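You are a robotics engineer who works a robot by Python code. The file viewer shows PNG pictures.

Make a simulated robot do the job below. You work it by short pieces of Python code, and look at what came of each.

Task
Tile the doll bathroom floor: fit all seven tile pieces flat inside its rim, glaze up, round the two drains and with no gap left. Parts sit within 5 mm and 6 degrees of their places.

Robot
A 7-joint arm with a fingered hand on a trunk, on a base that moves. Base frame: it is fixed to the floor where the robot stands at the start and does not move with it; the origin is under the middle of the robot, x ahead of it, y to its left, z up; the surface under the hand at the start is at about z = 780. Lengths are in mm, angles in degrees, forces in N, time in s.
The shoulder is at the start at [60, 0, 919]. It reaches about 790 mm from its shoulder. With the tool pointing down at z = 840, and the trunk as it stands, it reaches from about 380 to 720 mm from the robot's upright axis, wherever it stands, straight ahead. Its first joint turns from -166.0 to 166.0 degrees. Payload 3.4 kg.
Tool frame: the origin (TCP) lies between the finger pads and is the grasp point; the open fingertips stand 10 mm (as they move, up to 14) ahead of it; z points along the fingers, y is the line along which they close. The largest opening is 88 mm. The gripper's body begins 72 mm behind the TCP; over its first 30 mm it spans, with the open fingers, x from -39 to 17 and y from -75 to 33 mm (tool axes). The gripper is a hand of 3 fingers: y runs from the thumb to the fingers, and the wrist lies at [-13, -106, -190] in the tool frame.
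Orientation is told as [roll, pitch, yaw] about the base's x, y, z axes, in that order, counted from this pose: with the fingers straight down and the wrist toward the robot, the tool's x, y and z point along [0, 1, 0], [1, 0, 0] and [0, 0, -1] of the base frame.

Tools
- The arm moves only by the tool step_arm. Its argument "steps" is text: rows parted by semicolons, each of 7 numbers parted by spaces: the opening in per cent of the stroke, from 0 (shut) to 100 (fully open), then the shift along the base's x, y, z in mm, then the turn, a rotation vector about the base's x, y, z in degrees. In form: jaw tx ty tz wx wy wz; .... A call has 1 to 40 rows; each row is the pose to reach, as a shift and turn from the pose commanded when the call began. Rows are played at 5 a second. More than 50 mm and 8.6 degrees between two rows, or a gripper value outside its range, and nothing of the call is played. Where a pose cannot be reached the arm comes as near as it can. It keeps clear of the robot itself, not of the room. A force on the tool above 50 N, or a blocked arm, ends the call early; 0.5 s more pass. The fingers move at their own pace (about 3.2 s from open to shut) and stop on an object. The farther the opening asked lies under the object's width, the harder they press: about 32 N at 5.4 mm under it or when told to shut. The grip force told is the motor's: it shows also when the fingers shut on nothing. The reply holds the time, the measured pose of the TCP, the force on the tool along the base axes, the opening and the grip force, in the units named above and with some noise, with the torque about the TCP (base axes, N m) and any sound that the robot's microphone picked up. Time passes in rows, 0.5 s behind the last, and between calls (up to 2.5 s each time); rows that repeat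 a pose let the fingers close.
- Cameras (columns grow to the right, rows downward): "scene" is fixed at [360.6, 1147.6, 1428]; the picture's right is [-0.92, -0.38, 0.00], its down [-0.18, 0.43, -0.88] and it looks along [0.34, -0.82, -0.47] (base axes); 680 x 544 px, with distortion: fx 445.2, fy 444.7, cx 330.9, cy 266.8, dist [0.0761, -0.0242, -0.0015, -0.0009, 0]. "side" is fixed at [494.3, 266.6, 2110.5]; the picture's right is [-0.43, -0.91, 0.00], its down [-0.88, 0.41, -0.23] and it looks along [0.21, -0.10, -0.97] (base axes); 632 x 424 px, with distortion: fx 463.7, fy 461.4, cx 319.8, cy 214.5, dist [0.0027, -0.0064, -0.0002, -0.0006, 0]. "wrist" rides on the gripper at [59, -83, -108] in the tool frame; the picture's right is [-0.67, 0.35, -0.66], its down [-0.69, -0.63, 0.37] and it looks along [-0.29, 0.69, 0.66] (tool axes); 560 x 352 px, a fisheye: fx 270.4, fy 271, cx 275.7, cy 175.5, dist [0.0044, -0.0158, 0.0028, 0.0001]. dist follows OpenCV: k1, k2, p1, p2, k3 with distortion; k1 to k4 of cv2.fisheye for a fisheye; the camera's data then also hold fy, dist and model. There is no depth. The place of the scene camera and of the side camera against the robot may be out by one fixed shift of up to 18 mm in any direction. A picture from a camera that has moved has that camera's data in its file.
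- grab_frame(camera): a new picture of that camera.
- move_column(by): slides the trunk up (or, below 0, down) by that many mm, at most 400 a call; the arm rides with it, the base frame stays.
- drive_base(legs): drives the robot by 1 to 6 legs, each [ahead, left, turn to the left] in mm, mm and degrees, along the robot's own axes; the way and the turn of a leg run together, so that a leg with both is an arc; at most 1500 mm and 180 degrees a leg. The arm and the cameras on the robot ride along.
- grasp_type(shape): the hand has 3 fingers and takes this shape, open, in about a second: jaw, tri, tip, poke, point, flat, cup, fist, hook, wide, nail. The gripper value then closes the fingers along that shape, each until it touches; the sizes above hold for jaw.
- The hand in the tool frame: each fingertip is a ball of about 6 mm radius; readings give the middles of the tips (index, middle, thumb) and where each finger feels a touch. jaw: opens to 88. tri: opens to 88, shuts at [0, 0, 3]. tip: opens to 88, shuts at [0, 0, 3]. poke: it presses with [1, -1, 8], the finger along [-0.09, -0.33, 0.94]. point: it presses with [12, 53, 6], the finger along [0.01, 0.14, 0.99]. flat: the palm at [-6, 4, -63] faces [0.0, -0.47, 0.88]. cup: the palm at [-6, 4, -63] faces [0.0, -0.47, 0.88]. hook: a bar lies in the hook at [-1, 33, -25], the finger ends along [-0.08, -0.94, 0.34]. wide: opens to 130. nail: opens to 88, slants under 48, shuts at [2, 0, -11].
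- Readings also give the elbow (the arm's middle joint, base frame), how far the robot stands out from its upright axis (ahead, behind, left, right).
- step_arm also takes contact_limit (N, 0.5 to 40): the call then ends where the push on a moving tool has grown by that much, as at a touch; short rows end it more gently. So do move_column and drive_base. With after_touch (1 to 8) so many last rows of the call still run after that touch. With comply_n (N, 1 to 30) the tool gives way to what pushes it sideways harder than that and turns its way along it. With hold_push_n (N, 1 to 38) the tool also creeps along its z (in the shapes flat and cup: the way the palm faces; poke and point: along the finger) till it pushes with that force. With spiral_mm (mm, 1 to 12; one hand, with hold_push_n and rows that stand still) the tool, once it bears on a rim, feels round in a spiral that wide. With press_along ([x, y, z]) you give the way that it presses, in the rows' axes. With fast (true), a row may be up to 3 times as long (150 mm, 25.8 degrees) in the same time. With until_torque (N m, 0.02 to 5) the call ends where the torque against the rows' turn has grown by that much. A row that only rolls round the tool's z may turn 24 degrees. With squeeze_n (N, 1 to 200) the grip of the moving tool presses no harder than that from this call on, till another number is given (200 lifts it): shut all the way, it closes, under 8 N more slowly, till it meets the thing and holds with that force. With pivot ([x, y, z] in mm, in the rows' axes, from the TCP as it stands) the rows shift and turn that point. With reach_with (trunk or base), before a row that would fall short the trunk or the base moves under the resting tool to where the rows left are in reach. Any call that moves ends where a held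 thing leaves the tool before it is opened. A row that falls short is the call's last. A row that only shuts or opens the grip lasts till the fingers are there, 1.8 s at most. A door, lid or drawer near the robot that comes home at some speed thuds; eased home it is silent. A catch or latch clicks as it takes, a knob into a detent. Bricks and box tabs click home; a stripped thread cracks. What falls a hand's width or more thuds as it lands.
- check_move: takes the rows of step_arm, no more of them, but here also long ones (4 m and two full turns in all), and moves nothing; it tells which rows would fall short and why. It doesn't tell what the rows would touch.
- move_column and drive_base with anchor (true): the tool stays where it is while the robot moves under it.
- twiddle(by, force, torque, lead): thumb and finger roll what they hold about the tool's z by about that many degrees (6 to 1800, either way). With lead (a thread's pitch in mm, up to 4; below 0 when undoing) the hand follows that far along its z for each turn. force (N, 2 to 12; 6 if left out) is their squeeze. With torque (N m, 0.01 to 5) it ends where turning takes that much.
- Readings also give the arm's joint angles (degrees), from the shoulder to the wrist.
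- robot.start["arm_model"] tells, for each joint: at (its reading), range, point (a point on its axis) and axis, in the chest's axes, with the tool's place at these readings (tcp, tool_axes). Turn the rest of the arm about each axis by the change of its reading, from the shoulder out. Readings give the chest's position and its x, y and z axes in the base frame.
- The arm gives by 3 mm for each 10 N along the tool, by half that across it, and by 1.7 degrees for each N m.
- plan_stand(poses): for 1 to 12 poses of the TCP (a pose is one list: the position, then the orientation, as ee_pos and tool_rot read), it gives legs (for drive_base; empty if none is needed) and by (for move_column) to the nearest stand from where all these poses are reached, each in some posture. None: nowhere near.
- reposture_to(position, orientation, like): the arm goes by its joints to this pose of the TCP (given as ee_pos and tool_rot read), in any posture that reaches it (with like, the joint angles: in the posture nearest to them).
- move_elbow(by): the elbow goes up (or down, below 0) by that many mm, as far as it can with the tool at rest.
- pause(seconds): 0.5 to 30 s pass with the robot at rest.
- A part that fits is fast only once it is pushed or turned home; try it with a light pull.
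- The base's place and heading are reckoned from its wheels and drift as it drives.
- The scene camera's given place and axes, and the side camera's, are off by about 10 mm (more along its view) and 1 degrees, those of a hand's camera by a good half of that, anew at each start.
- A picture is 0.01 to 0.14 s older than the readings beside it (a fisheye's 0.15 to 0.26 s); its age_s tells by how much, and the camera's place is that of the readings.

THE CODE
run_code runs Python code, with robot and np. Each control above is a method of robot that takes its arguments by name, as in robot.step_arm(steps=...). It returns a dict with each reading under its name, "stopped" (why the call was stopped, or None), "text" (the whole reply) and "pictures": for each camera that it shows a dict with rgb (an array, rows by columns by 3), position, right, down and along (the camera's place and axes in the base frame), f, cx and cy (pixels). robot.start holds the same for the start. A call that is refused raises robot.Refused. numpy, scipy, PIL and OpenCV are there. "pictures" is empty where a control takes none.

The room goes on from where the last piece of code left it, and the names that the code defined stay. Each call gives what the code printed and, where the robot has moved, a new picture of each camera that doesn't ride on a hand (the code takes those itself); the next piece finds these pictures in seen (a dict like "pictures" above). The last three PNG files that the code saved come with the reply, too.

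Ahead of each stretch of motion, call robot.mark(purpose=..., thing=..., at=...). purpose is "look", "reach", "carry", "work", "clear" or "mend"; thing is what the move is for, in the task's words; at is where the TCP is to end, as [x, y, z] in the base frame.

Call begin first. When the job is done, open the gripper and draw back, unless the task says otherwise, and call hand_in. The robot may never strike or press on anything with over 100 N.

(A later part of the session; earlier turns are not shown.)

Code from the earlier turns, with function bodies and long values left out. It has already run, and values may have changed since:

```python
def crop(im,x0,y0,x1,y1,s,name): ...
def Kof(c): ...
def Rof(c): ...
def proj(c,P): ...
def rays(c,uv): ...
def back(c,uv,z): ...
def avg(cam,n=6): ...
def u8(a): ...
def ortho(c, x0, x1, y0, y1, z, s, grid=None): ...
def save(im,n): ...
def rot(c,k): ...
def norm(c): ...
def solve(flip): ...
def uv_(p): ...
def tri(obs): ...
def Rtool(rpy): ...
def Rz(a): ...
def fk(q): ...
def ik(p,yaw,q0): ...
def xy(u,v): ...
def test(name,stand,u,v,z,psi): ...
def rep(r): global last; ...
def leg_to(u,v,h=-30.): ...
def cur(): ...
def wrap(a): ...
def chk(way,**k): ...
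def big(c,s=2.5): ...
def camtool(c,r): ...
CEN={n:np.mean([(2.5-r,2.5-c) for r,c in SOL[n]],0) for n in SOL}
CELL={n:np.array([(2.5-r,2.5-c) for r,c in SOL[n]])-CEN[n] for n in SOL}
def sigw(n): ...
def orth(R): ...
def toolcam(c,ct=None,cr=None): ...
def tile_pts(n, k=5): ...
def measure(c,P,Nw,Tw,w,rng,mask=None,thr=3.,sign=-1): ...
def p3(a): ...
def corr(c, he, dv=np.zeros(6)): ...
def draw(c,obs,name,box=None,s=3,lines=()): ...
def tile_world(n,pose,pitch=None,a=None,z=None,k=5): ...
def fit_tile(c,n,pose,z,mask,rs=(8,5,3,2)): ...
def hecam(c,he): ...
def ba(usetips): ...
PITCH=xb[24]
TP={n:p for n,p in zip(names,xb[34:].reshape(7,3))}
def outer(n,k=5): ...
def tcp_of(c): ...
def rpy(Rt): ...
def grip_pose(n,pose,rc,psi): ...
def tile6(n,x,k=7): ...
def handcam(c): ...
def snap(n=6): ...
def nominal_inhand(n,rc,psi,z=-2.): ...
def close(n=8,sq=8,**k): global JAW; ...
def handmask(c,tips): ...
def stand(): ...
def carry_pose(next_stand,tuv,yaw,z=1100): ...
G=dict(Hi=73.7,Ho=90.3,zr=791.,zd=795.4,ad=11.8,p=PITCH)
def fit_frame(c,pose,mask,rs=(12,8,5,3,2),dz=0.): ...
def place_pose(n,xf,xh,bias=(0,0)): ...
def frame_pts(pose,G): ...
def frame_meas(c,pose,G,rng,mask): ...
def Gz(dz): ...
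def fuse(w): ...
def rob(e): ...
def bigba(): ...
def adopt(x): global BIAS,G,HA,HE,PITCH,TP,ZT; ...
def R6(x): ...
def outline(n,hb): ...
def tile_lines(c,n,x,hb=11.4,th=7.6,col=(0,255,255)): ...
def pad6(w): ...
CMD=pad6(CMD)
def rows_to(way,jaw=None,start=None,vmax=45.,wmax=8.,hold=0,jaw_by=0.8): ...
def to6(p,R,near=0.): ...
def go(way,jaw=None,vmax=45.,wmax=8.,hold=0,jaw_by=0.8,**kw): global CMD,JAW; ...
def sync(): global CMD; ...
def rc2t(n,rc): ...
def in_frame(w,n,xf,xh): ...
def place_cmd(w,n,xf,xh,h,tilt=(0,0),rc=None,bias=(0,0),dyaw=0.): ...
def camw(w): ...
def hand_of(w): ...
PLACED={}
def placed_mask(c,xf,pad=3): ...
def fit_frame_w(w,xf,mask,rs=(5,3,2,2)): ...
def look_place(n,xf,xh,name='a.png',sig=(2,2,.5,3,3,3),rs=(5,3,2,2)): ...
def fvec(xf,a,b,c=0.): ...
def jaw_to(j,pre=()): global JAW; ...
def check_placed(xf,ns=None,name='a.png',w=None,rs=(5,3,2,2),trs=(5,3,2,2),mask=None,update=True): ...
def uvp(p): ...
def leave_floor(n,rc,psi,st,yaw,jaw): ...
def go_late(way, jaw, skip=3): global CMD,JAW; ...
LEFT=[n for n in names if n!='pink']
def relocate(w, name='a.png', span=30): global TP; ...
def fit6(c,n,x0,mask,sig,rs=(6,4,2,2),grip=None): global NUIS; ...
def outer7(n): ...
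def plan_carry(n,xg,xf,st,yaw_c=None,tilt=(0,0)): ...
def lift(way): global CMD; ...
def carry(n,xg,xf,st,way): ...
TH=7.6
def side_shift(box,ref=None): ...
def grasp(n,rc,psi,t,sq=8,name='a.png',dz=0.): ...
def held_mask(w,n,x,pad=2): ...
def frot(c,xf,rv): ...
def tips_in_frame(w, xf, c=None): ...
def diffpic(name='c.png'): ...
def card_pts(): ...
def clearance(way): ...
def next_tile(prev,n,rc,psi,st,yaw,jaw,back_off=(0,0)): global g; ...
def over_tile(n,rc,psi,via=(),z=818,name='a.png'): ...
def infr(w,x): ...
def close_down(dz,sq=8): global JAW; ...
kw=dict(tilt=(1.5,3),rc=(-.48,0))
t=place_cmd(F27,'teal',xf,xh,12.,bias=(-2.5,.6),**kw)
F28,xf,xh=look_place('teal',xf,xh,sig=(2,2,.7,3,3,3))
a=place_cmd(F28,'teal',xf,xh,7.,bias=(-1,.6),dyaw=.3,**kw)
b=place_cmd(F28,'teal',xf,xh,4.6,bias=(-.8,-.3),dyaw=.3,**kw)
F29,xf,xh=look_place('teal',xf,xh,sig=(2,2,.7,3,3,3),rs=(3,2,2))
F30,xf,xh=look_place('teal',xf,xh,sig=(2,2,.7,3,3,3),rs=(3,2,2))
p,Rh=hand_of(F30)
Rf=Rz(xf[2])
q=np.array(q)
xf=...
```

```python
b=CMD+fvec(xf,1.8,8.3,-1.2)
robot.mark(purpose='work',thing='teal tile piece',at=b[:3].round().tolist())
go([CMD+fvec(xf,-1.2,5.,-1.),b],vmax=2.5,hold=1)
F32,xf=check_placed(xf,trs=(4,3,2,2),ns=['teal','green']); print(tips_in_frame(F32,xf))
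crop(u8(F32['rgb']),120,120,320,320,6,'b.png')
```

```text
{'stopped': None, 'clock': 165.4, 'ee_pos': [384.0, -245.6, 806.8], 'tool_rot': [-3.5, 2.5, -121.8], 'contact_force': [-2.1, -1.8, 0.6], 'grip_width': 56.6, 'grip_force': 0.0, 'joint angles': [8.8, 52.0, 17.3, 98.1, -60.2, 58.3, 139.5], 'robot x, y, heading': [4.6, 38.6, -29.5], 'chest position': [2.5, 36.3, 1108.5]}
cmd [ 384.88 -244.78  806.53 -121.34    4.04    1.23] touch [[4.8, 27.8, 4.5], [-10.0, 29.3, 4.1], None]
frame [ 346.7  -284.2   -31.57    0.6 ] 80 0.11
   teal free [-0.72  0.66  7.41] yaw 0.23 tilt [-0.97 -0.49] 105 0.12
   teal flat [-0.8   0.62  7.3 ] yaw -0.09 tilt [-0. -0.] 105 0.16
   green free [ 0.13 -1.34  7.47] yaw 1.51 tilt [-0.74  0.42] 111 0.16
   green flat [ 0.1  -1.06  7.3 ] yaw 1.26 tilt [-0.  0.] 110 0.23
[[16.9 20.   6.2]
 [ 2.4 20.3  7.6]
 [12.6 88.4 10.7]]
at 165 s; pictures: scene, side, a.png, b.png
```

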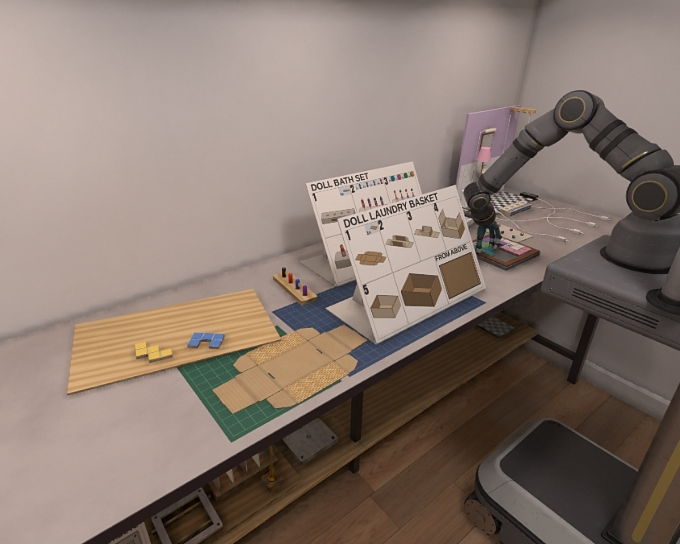

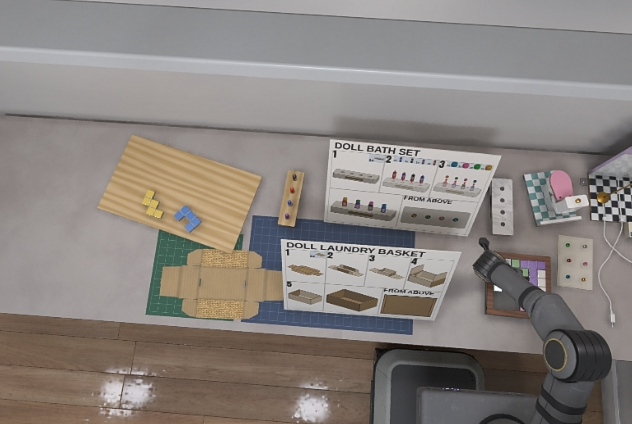

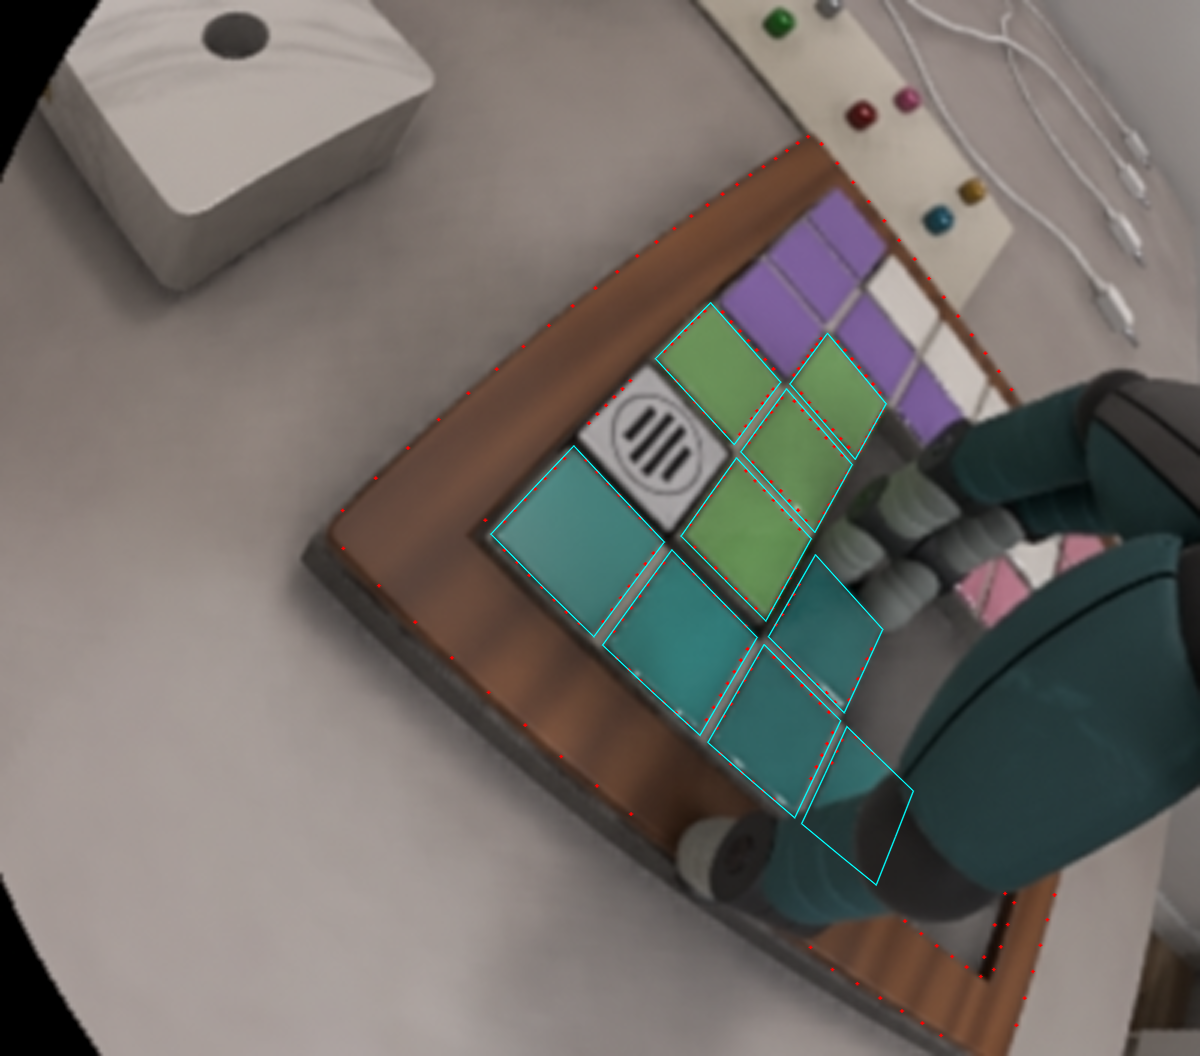

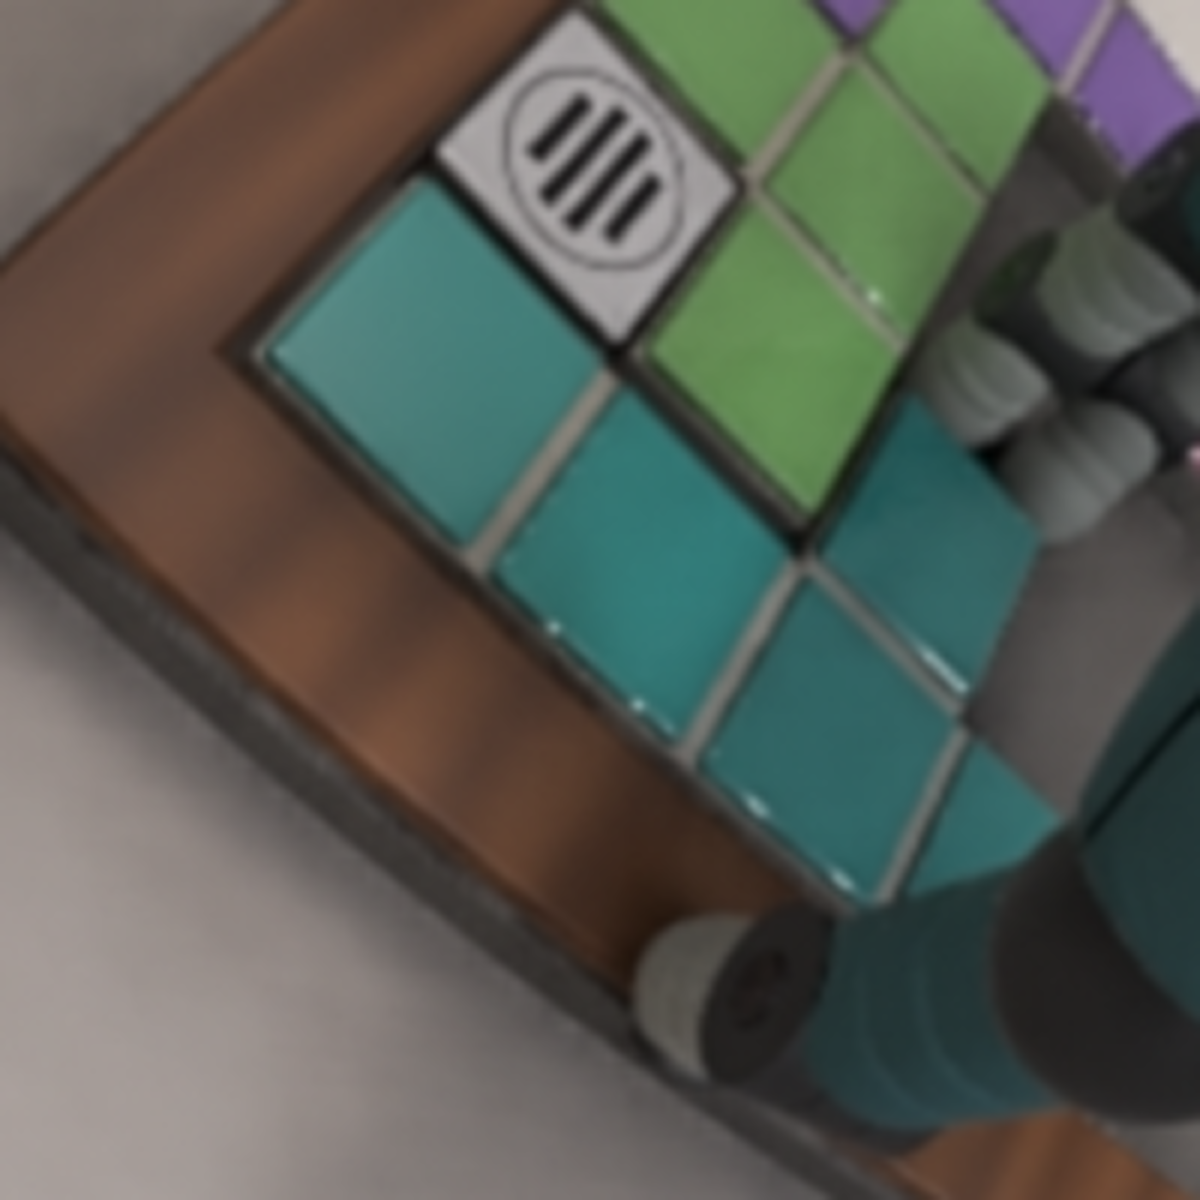

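```python
b=CMD+fvec(xf,3.,-.3,0)
robot.mark(purpose='work',thing='teal tile piece',at=b[:3].round().tolist())
go([b],vmax=2,hold=2)
F33,xf=check_placed(xf,trs=(4,3,2,2),ns=['teal','green']); print(tips_in_frame(F33,xf))
crop(u8(F33['rgb']),120,120,320,320,6,'b.png')
```

```text
{'stopped': None, 'clock': 166.6, 'ee_pos': [385.6, -247.7, 807.4], 'tool_rot': [-3.5, 2.5, -121.8], 'contact_force': [-1.9, -1.2, -0.2], 'grip_width': 56.3, 'grip_force': 0.1, 'joint angles': [10.1, 52.6, 18.8, 97.3, -61.2, 59.4, 139.5], 'robot x, y, heading': [4.6, 38.6, -29.5], 'chest position': [2.4, 36.3, 1108.2]}
cmd [ 387.28 -246.6   806.53 -121.34    4.04    1.23] touch [[7.8, 30.4, 3.3], [-8.5, 29.5, 4.3], None]
frame [ 344.83 -284.4   -31.57    0.24] 80 0.12
   teal free [0.9  1.04 8.34] yaw 0.28 tilt [-3.02 -0.57] 101 0.12
   teal flat [0.56 0.4  7.3 ] yaw -0.4 tilt [-0.  0.] 102 0.27
   green free [ 0.85 -1.28  7.7 ] yaw 0.19 tilt [-0.85  0.46] 103 0.15
   green flat [ 0.75 -1.3   7.3 ] yaw -0.04 tilt [-0.  0.] 103 0.3
[[21.1 21.1  8.1]
 [ 7.8 20.3  9.9]
 [16.8 88.4 11.8]]
at 167 s; pictures: scene, side, a.png, b.png
```

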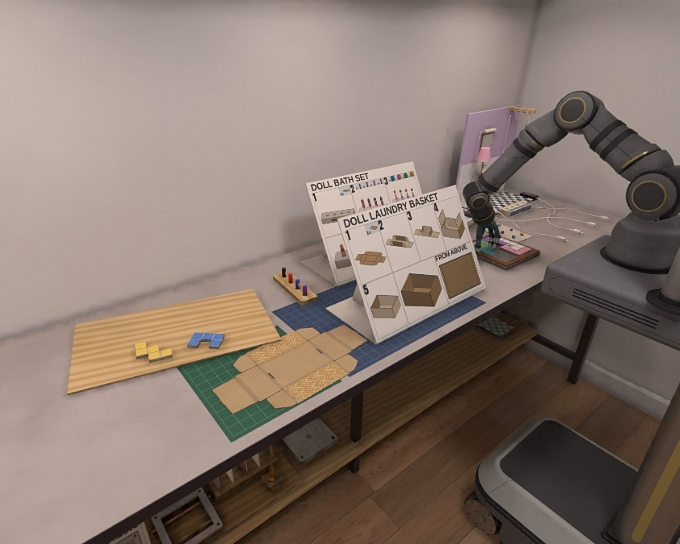

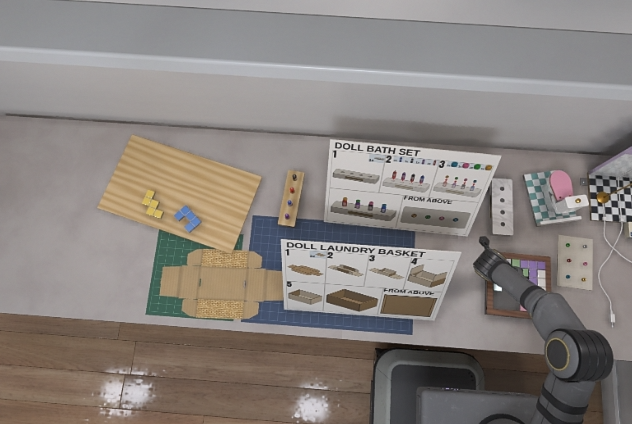

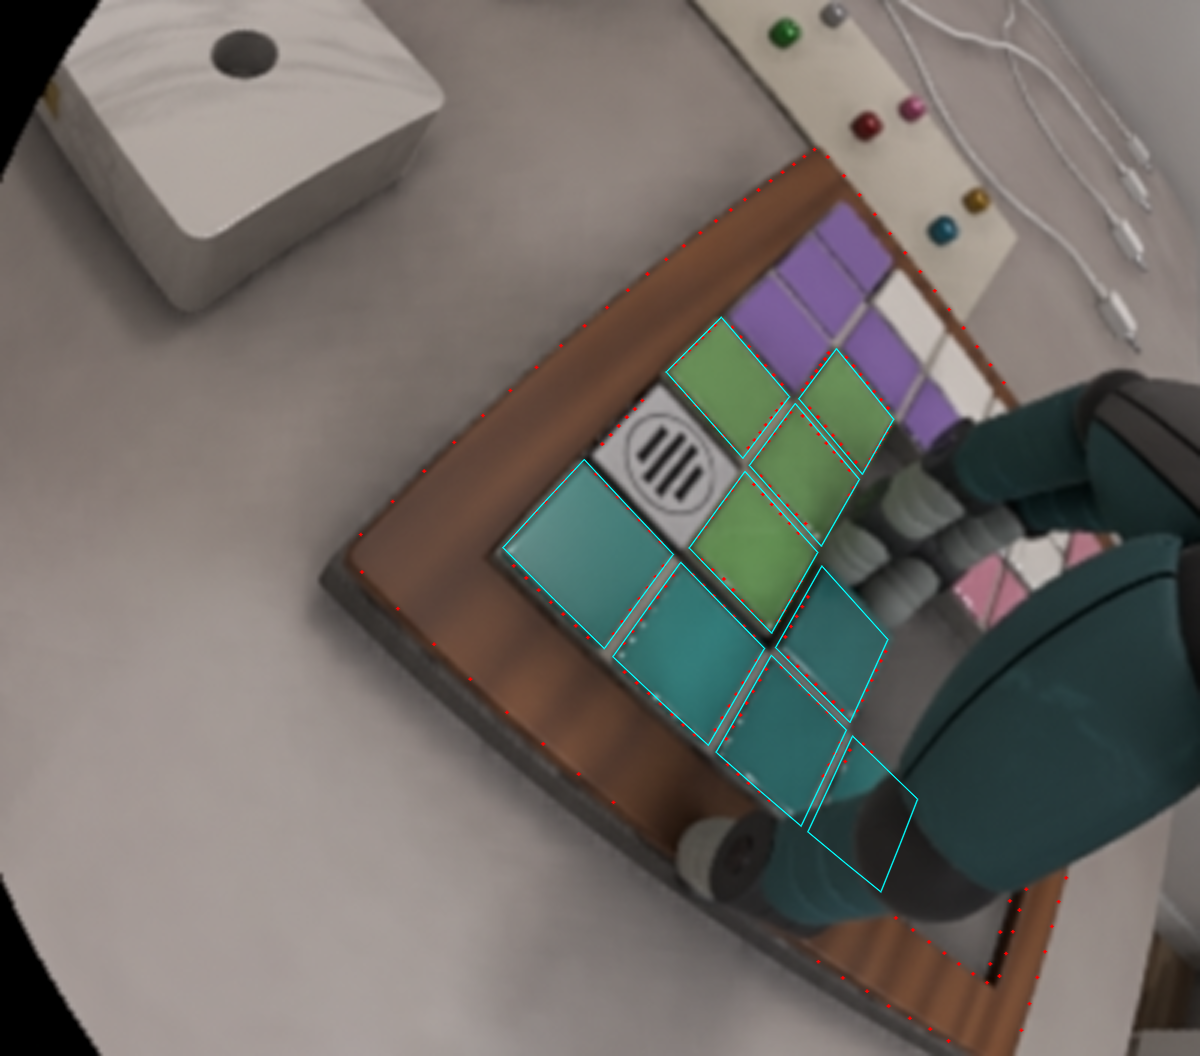

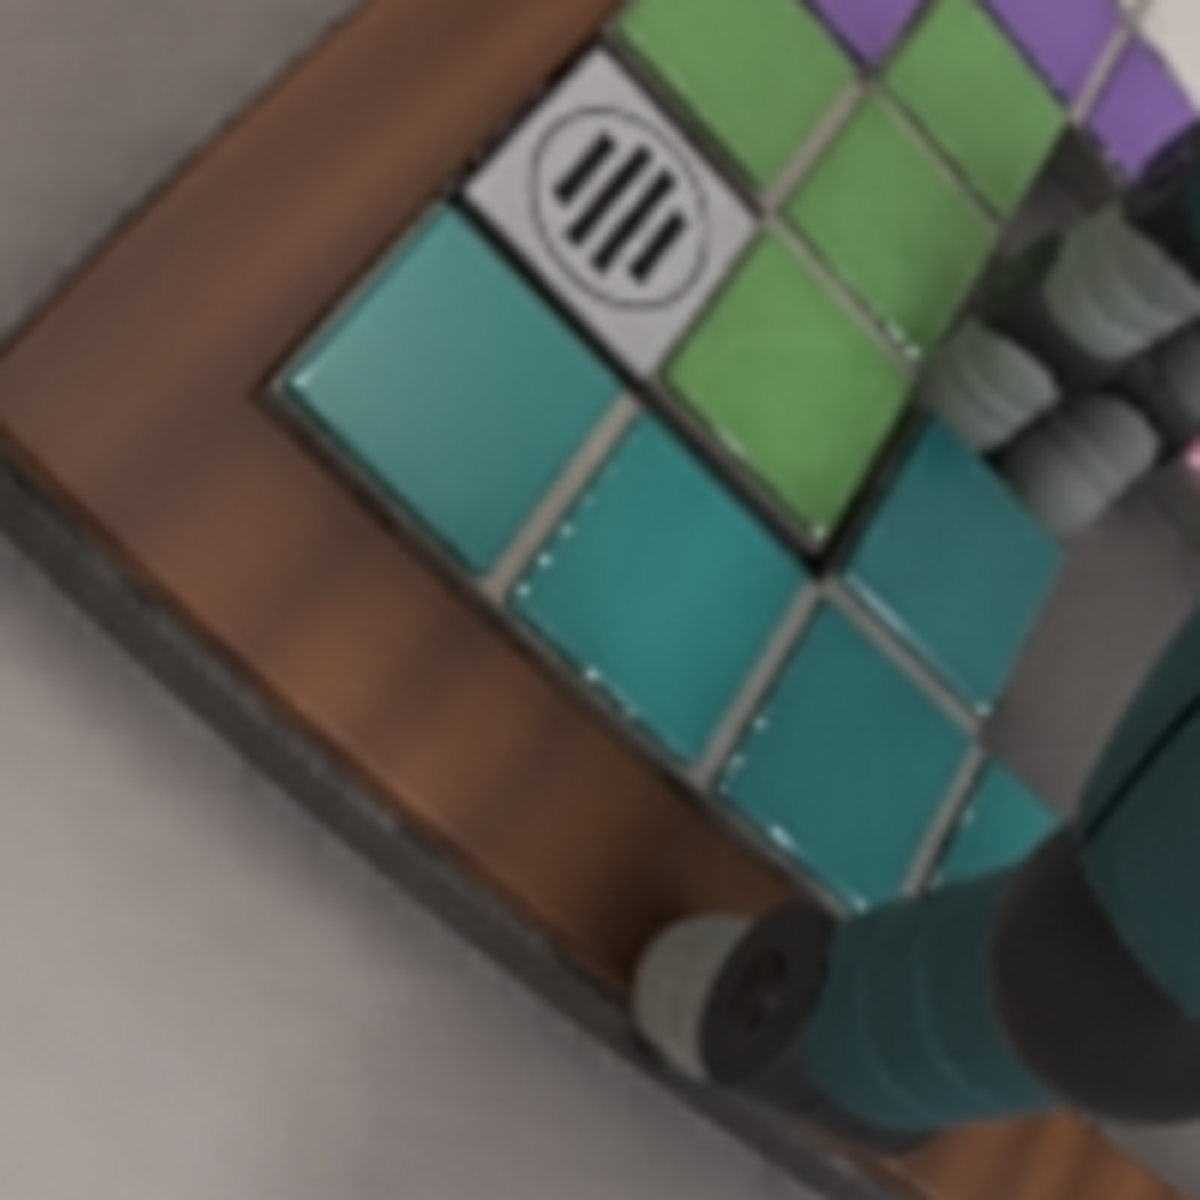

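```python
LEFT.remove('teal'); PLACED['teal']=np.array([.7,.65,0]); PLACED['green']=np.array([.8,-1.1,0.])
g=grip_pose('blue',TP['blue'],(4.5,1.85),0); print(g,uvp(g))
def test2(name,stand,u,v,z,psi,q0):
    q,e=ik(np.array([u-stand[0],v-stand[1],z-1108]),psi,q0); P=fk(q)[2]; print(name,stand,psi,q.round(),round(e,1),'elbow',(P[3]+[*stand,1108]).round(),'wrist',(P[5]+[*stand,1108]).round())
for st in ((110,640),(110,700),(100,760),(80,800)):
    test2('blue',st,*uvp(g),796,wrap(g[2]+30),[0,60,0,80,40,60,-140])
for rc,psi in (((2.5,1.92),0),((2.92,1.5),-90),((3.08,1.5),90)):
    g=grip_pose('yellow',TP['yellow'],rc,psi); print(g,uvp(g))
```

```text
[ 951.84598942  488.03747782 -252.38447927] [580.30406481 898.57584666]
blue (110, 640) 137.61552073047034 [ -22.   76.    0.   49.   34.   76. -131.] 0.0 elbow [ 413.  736. 1138.] wrist [667. 837. 986.]
blue (110, 700) 137.61552073047034 [ -15.   71.    0.   60.   32.   74. -138.] 0.0 elbow [ 419.  768. 1162.] wrist [667. 837. 986.]
blue (100, 760) 137.61552073047034 [  -9.   70.    0.   61.   29.   76. -143.] 0.0 elbow [ 414.  798. 1165.] wrist [667. 837. 986.]
blue (80, 800) 137.61552073047034 [  -4.   74.    0.   53.   26.   81. -144.] 0.0 elbow [ 400.  818. 1147.] wrist [667. 837. 986.]
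[1024.09414213  563.11689378 -314.84440749] [605.33309219 999.72060424]
[1009.75339719  563.07794993 -404.84440749] [592.93311474 992.51650541]
[1007.0292446   560.33896159 -224.84440749] [591.94342357 988.78239564]
at 167 s; pictures: none, as the robot has not moved
```

```python
robot.mark(purpose='clear',thing='teal tile piece',at=[405,-275,1100])
go([CMD+fvec(xf,-5,-6,.5)],vmax=8)
up=CMD+fvec(xf,-1,-2,35); cp=np.r_[(Rz(xf[2])@[45,40,0])[:2]+xf[:2],1100,-10]
assert clearance([up,cp])>25
go_late([up,cp],72)
w=snap(4); save(big(w,2.5),'b.png')
if last['stopped'] is None:
    robot.mark(purpose='reach',thing='blue tile piece',at=[952,488,797])
    rep(robot.drive_base(legs=[leg_to(120,810)])); sync()
    w=snap(); relocate(w)
    g=grip_pose('blue',TP['blue'],(4.5,1.85),0); g[2]=CMD[3]+wrap(g[2]-CMD[3]); print(g)
    chk([(g[0],g[1],830,g[2]),(g[0],g[1],796,g[2])]); clearance([(g[0],g[1],830,g[2]),(g[0],g[1],796,g[2])])
```

```text
{'stopped': None, 'clock': 167.6, 'ee_pos': [379.8, -249.9, 807.6], 'tool_rot': [-3.4, 2.5, -121.8], 'contact_force': [0.6, -0.2, -0.6], 'grip_width': 55.1, 'grip_force': 0.1, 'joint angles': [10.7, 51.6, 18.4, 98.9, -61.6, 58.4, 139.6], 'robot x, y, heading': [4.6, 38.6, -29.5], 'chest position': [2.6, 36.3, 1108.2]}
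cmd [ 379.88 -249.1   807.03 -121.34    4.04    1.23] touch None
card clearance 33
{'stopped': None, 'clock': 171.8, 'ee_pos': [402.5, -275.9, 1101.7], 'tool_rot': [-0.6, -0.1, -9.8], 'contact_force': [-0.3, 0.0, -0.6], 'grip_width': 65.0, 'grip_force': 0.1, 'joint angles': [39.9, 6.5, 22.2, 103.8, 28.6, 43.1, -54.9], 'robot x, y, heading': [4.6, 38.6, -29.5], 'chest position': [2.2, 36.4, 1108.6]}
{'stopped': None, 'clock': 175.9, 'ee_pos': [899.3, 324.0, 1100.6], 'tool_rot': [-0.6, -0.1, -10.3], 'contact_force': [-0.5, -0.3, -0.1], 'grip_width': 65.0, 'grip_force': 0.0, 'joint angles': [39.9, 6.5, 22.2, 103.8, 28.6, 43.1, -54.7], 'robot x, y, heading': [501.3, 636.7, -29.8], 'chest position': [501.2, 638.7, 1108.7]}
coarse [ 35.5  -3.   -6.    0.  120. ]
yellow [-4.9 -4.4 -0.4] 100 0.4
blue [-6.1 -3.9  0.3] 95 0.34
[946.3812774  483.91787061 107.61072896]
19 rows: every row is in reach
fingertips at the last pose, as now bent (base frame): [[931.0, 518.0, 792.0], [945.0, 523.0, 794.0], [958.0, 448.0, 793.0]]
card clearance 151
at 176 s; pictures: scene, side, b.png, a.png
```

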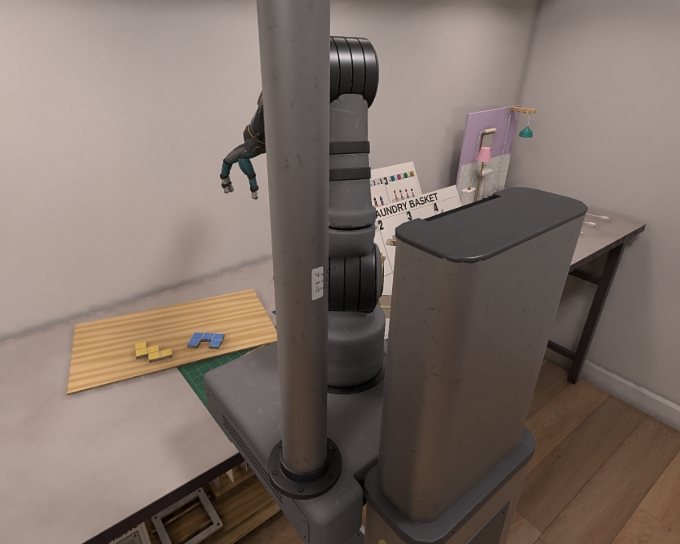

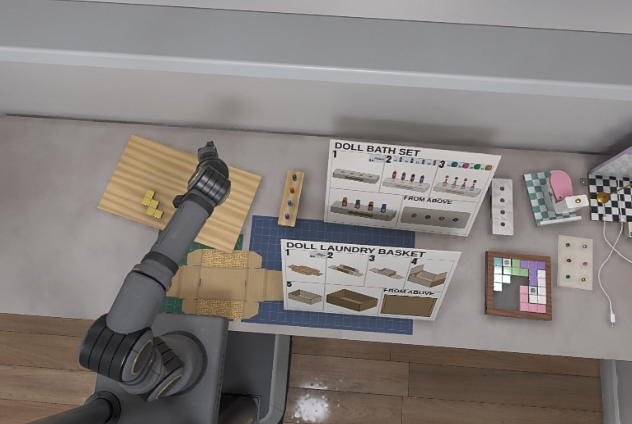

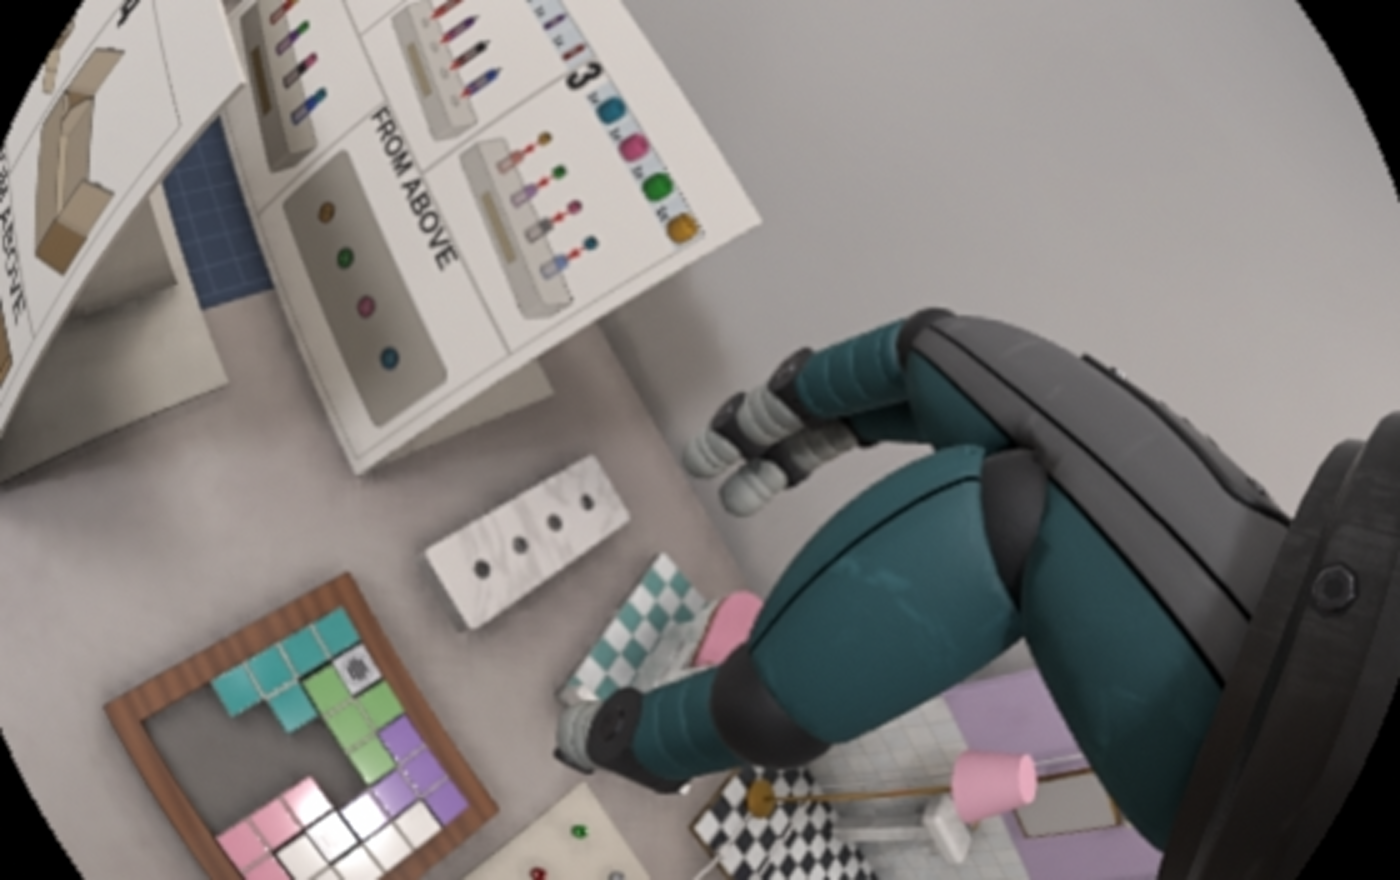

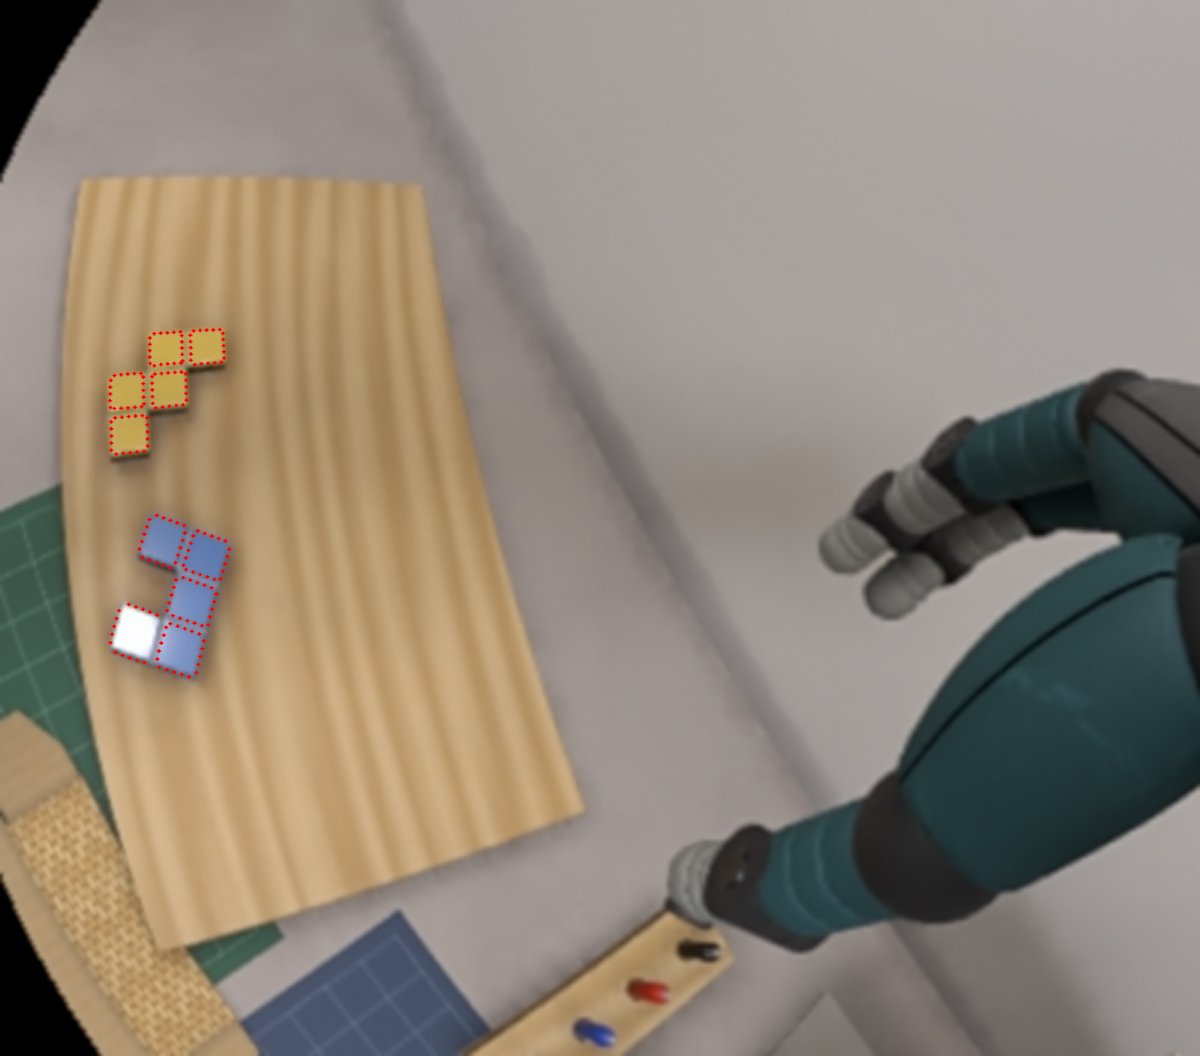

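```python
B8,t=over_tile('blue',(4.5,1.87),0,name='b.png')
if last['stopped'] is None and np.abs(t-CMD)[:2].max()<6 and B8['e']<.25:
    xg=grasp('blue',(4.5,1.87),0,t,dz=-.5)
```

```text
{'stopped': None, 'clock': 179.6, 'ee_pos': [947.5, 487.4, 818.2], 'tool_rot': [-0.5, 0.1, 108.0], 'contact_force': [0.6, -0.9, 0.0], 'grip_width': 65.0, 'grip_force': 0.0, 'joint angles': [15.5, 65.7, 29.4, 73.9, -0.6, 70.7, -133.4], 'robot x, y, heading': [501.0, 636.4, -29.8], 'chest position': [502.9, 638.2, 1108.9]}
cmd [947.16 486.68 818.   107.61   0.     0.  ] touch None
tile [ 928.92  473.99  794.97 -250.39    0.      0.05] [ 1.37 -1.41 -1.98  2.    0.    0.05] 133 0.09
step [  1.06  -1.09 -23.56   1.71  -0.04   0.43]
{'stopped': "stopped in row 7: the force on the tool changed by as much as was asked; the commanded pose now lies on the row's line, as far along as the tool got", 'clock': 181.8, 'ee_pos': [948.3, 485.0, 795.3], 'tool_rot': [-0.2, -0.2, 109.3], 'contact_force': [1.0, 0.0, 1.9], 'grip_width': 65.0, 'grip_force': 0.1, 'joint angles': [14.3, 69.8, 28.7, 70.4, -1.8, 71.0, -135.0], 'robot x, y, heading': [501.0, 636.4, -29.8], 'chest position': [502.7, 638.2, 1108.9]}
cmd [948.22 485.59 799.31 109.32  -0.04   0.43] touch [None, [-6.0, 38.0, 10.1], None]
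before closing [-0.24  2.24  0.07 -1.53  0.39 -0.2 ] 133 0.13
{'stopped': None, 'clock': 183.8, 'ee_pos': [948.8, 484.7, 795.8], 'tool_rot': [-0.2, -0.2, 109.3], 'contact_force': [-0.5, 0.7, 2.7], 'grip_width': 41.6, 'grip_force': 7.8, 'joint angles': [14.3, 69.8, 28.7, 70.1, -1.8, 71.2, -135.0], 'robot x, y, heading': [501.0, 636.4, -29.8], 'chest position': [502.7, 638.3, 1108.9]}
[[4.7, 24.9, 2.9], [-9.2, 24.6, 3.0], [-0.4, -30.1, 3.4]] [[6.3, 22.7, 5.0], [-9.0, 20.6, 2.8], [0.2, -26.0, 2.7]]
held [-4.79 24.64 -0.43 -1.31  0.57 -0.5 ] [ 0.02  2.53 -0.43 -1.31  0.57 -0.5 ] 119 0.11
at 184 s; pictures: scene, side, b.png, a.png
```

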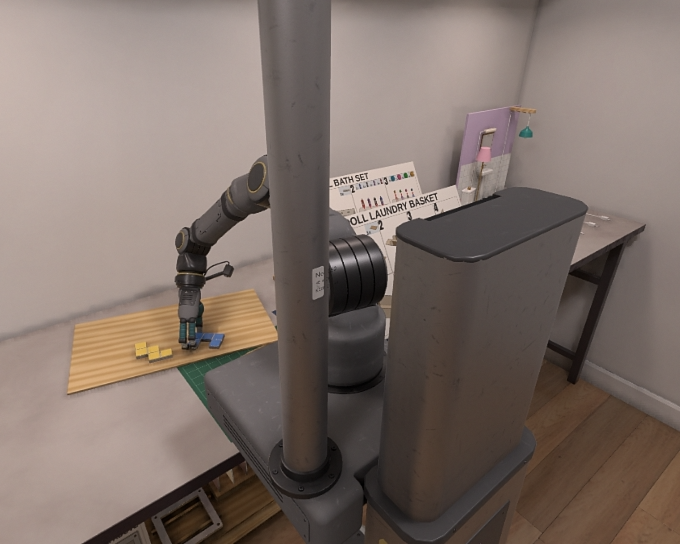

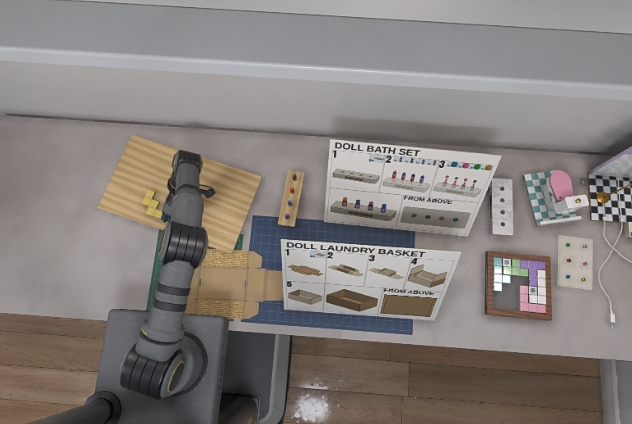

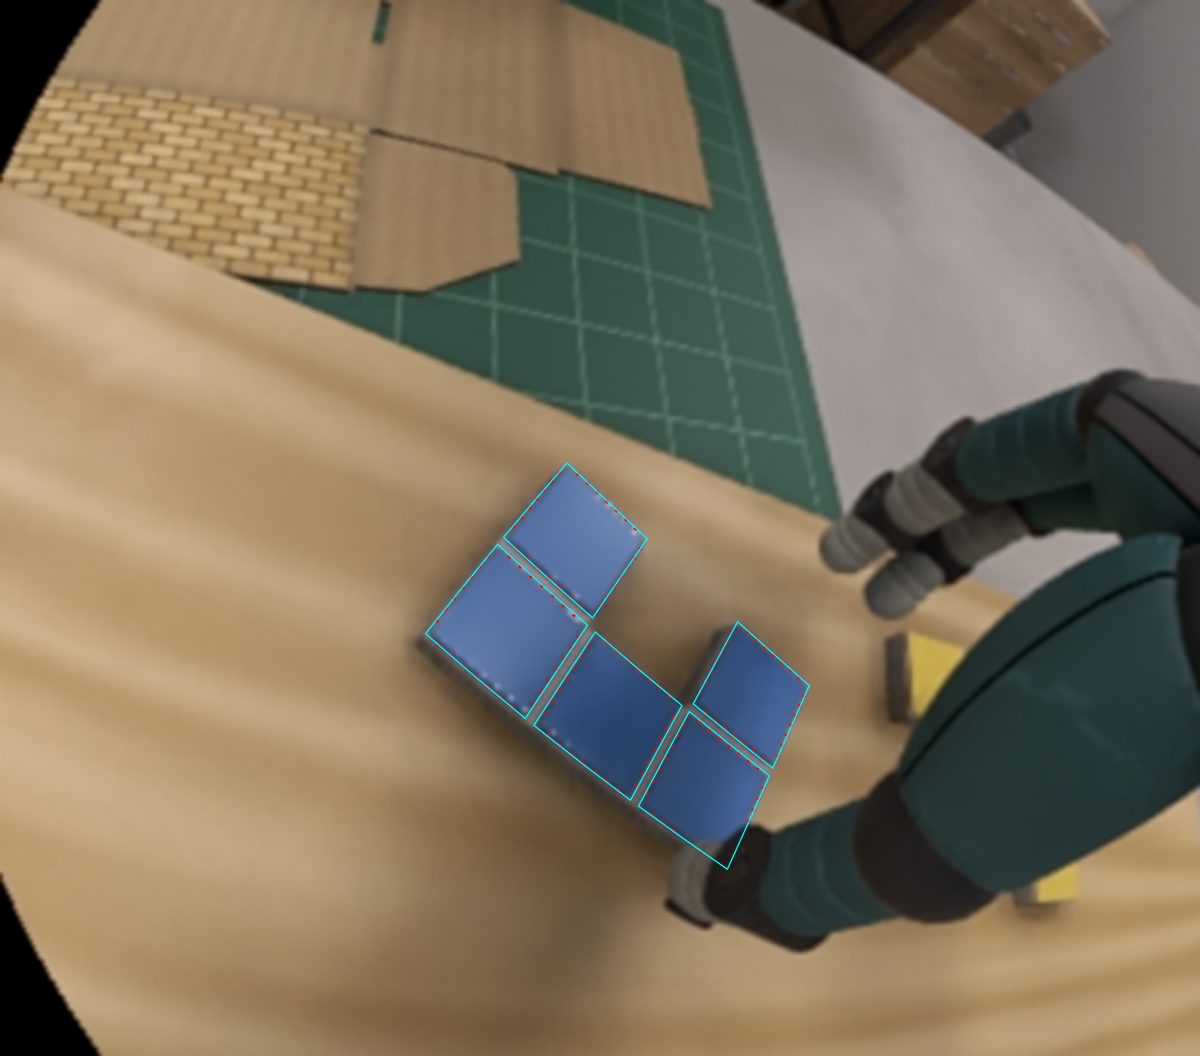

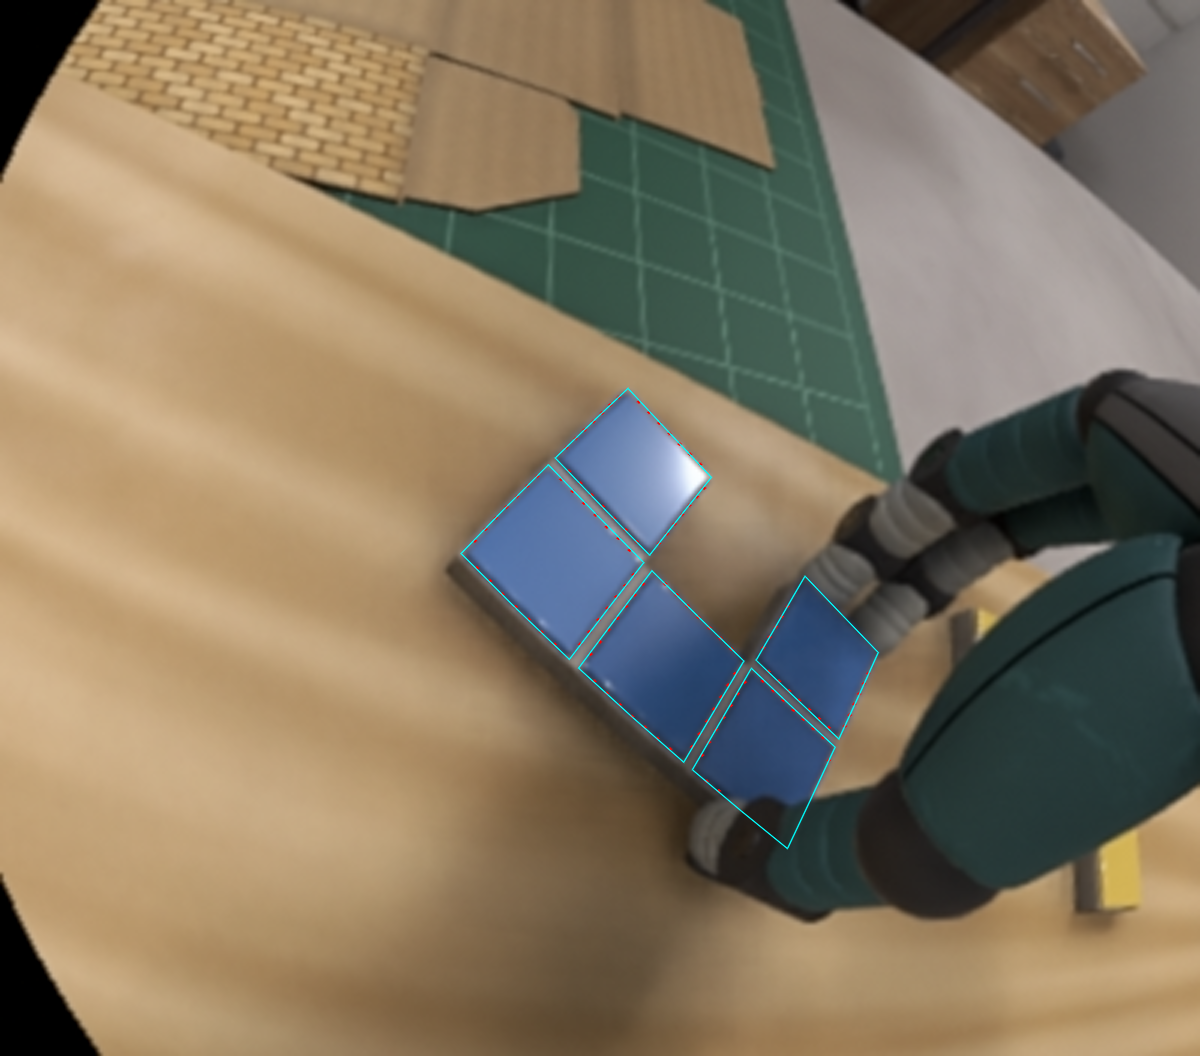

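```python
CMD[2]=795.5
up,cp=plan_carry('blue',xg,xf+[-3,-2,0,0],(-40,110),yaw_c=0,tilt=(-2,0)); cl=clearance([up,cp])
if cl>30:
    robot.mark(purpose='carry',thing='blue tile piece',at=[310,-250,808])
    F34,xf,xh=carry('blue',xg,xf+[-3,-2,0,0],(-40,110),[up,cp])
```

```text
place [ 309.3 -252.7  -30.3] [394. -64.] carry [ 790.  268. 1100.    0.] [550. 627.]
24 rows: every row is in reach
fingertips at the last pose, as now bent (base frame): [[814.0, 260.0, 804.0], [807.0, 248.0, 804.0], [764.0, 284.0, 804.0]]
card clearance 39
{'stopped': None, 'clock': 188.5, 'ee_pos': [789.0, 269.8, 1102.2], 'tool_rot': [-0.7, 0.0, -0.1], 'contact_force': [-0.5, 0.1, -0.2], 'grip_width': 40.8, 'grip_force': 7.8, 'joint angles': [56.0, 8.1, 17.8, 101.4, 36.7, 60.7, -84.3], 'robot x, y, heading': [501.0, 636.4, -29.8], 'chest position': [500.5, 637.6, 1109.8]}
held [-5.36 25.01 -0.95 -1.54 -1.02 -0.43] 118 0.07
{'stopped': None, 'clock': 192.4, 'ee_pos': [313.3, -250.6, 1103.1], 'tool_rot': [-0.6, 0.1, -0.2], 'contact_force': [-0.3, 0.7, 0.0], 'grip_width': 40.8, 'grip_force': 8.1, 'joint angles': [55.9, 8.3, 17.8, 101.2, 36.6, 60.8, -84.3], 'robot x, y, heading': [27.5, 119.0, -30.3], 'chest position': [25.5, 122.1, 1109.2]}
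in hand [-5.2  24.95 -1.12 -1.54 -1.03 -0.54] 118 0.07 [[4.7, 24.9, 2.9], [-9.2, 24.6, 3.0], [0.1, -30.0, 3.0]]
frame [ 341.4  -290.43  -31.66   -0.13] 95 0.11 [ 0.    0.    0.   -0.02 -0.01  0.  ]
tile in frame: yaw,tilts [29.91 -1.15 -1.19]
   (4, 2) [ -1.44  12.15 298.97]
   (5, 2) [  1.78   0.11 298.78]
   (5, 1) [-10.26  -3.11 298.11]
   (5, 0) [-22.29  -6.33 297.44]
   (4, 0) [-25.5    5.71 297.63]
at 192 s; pictures: scene, side, a.png
```

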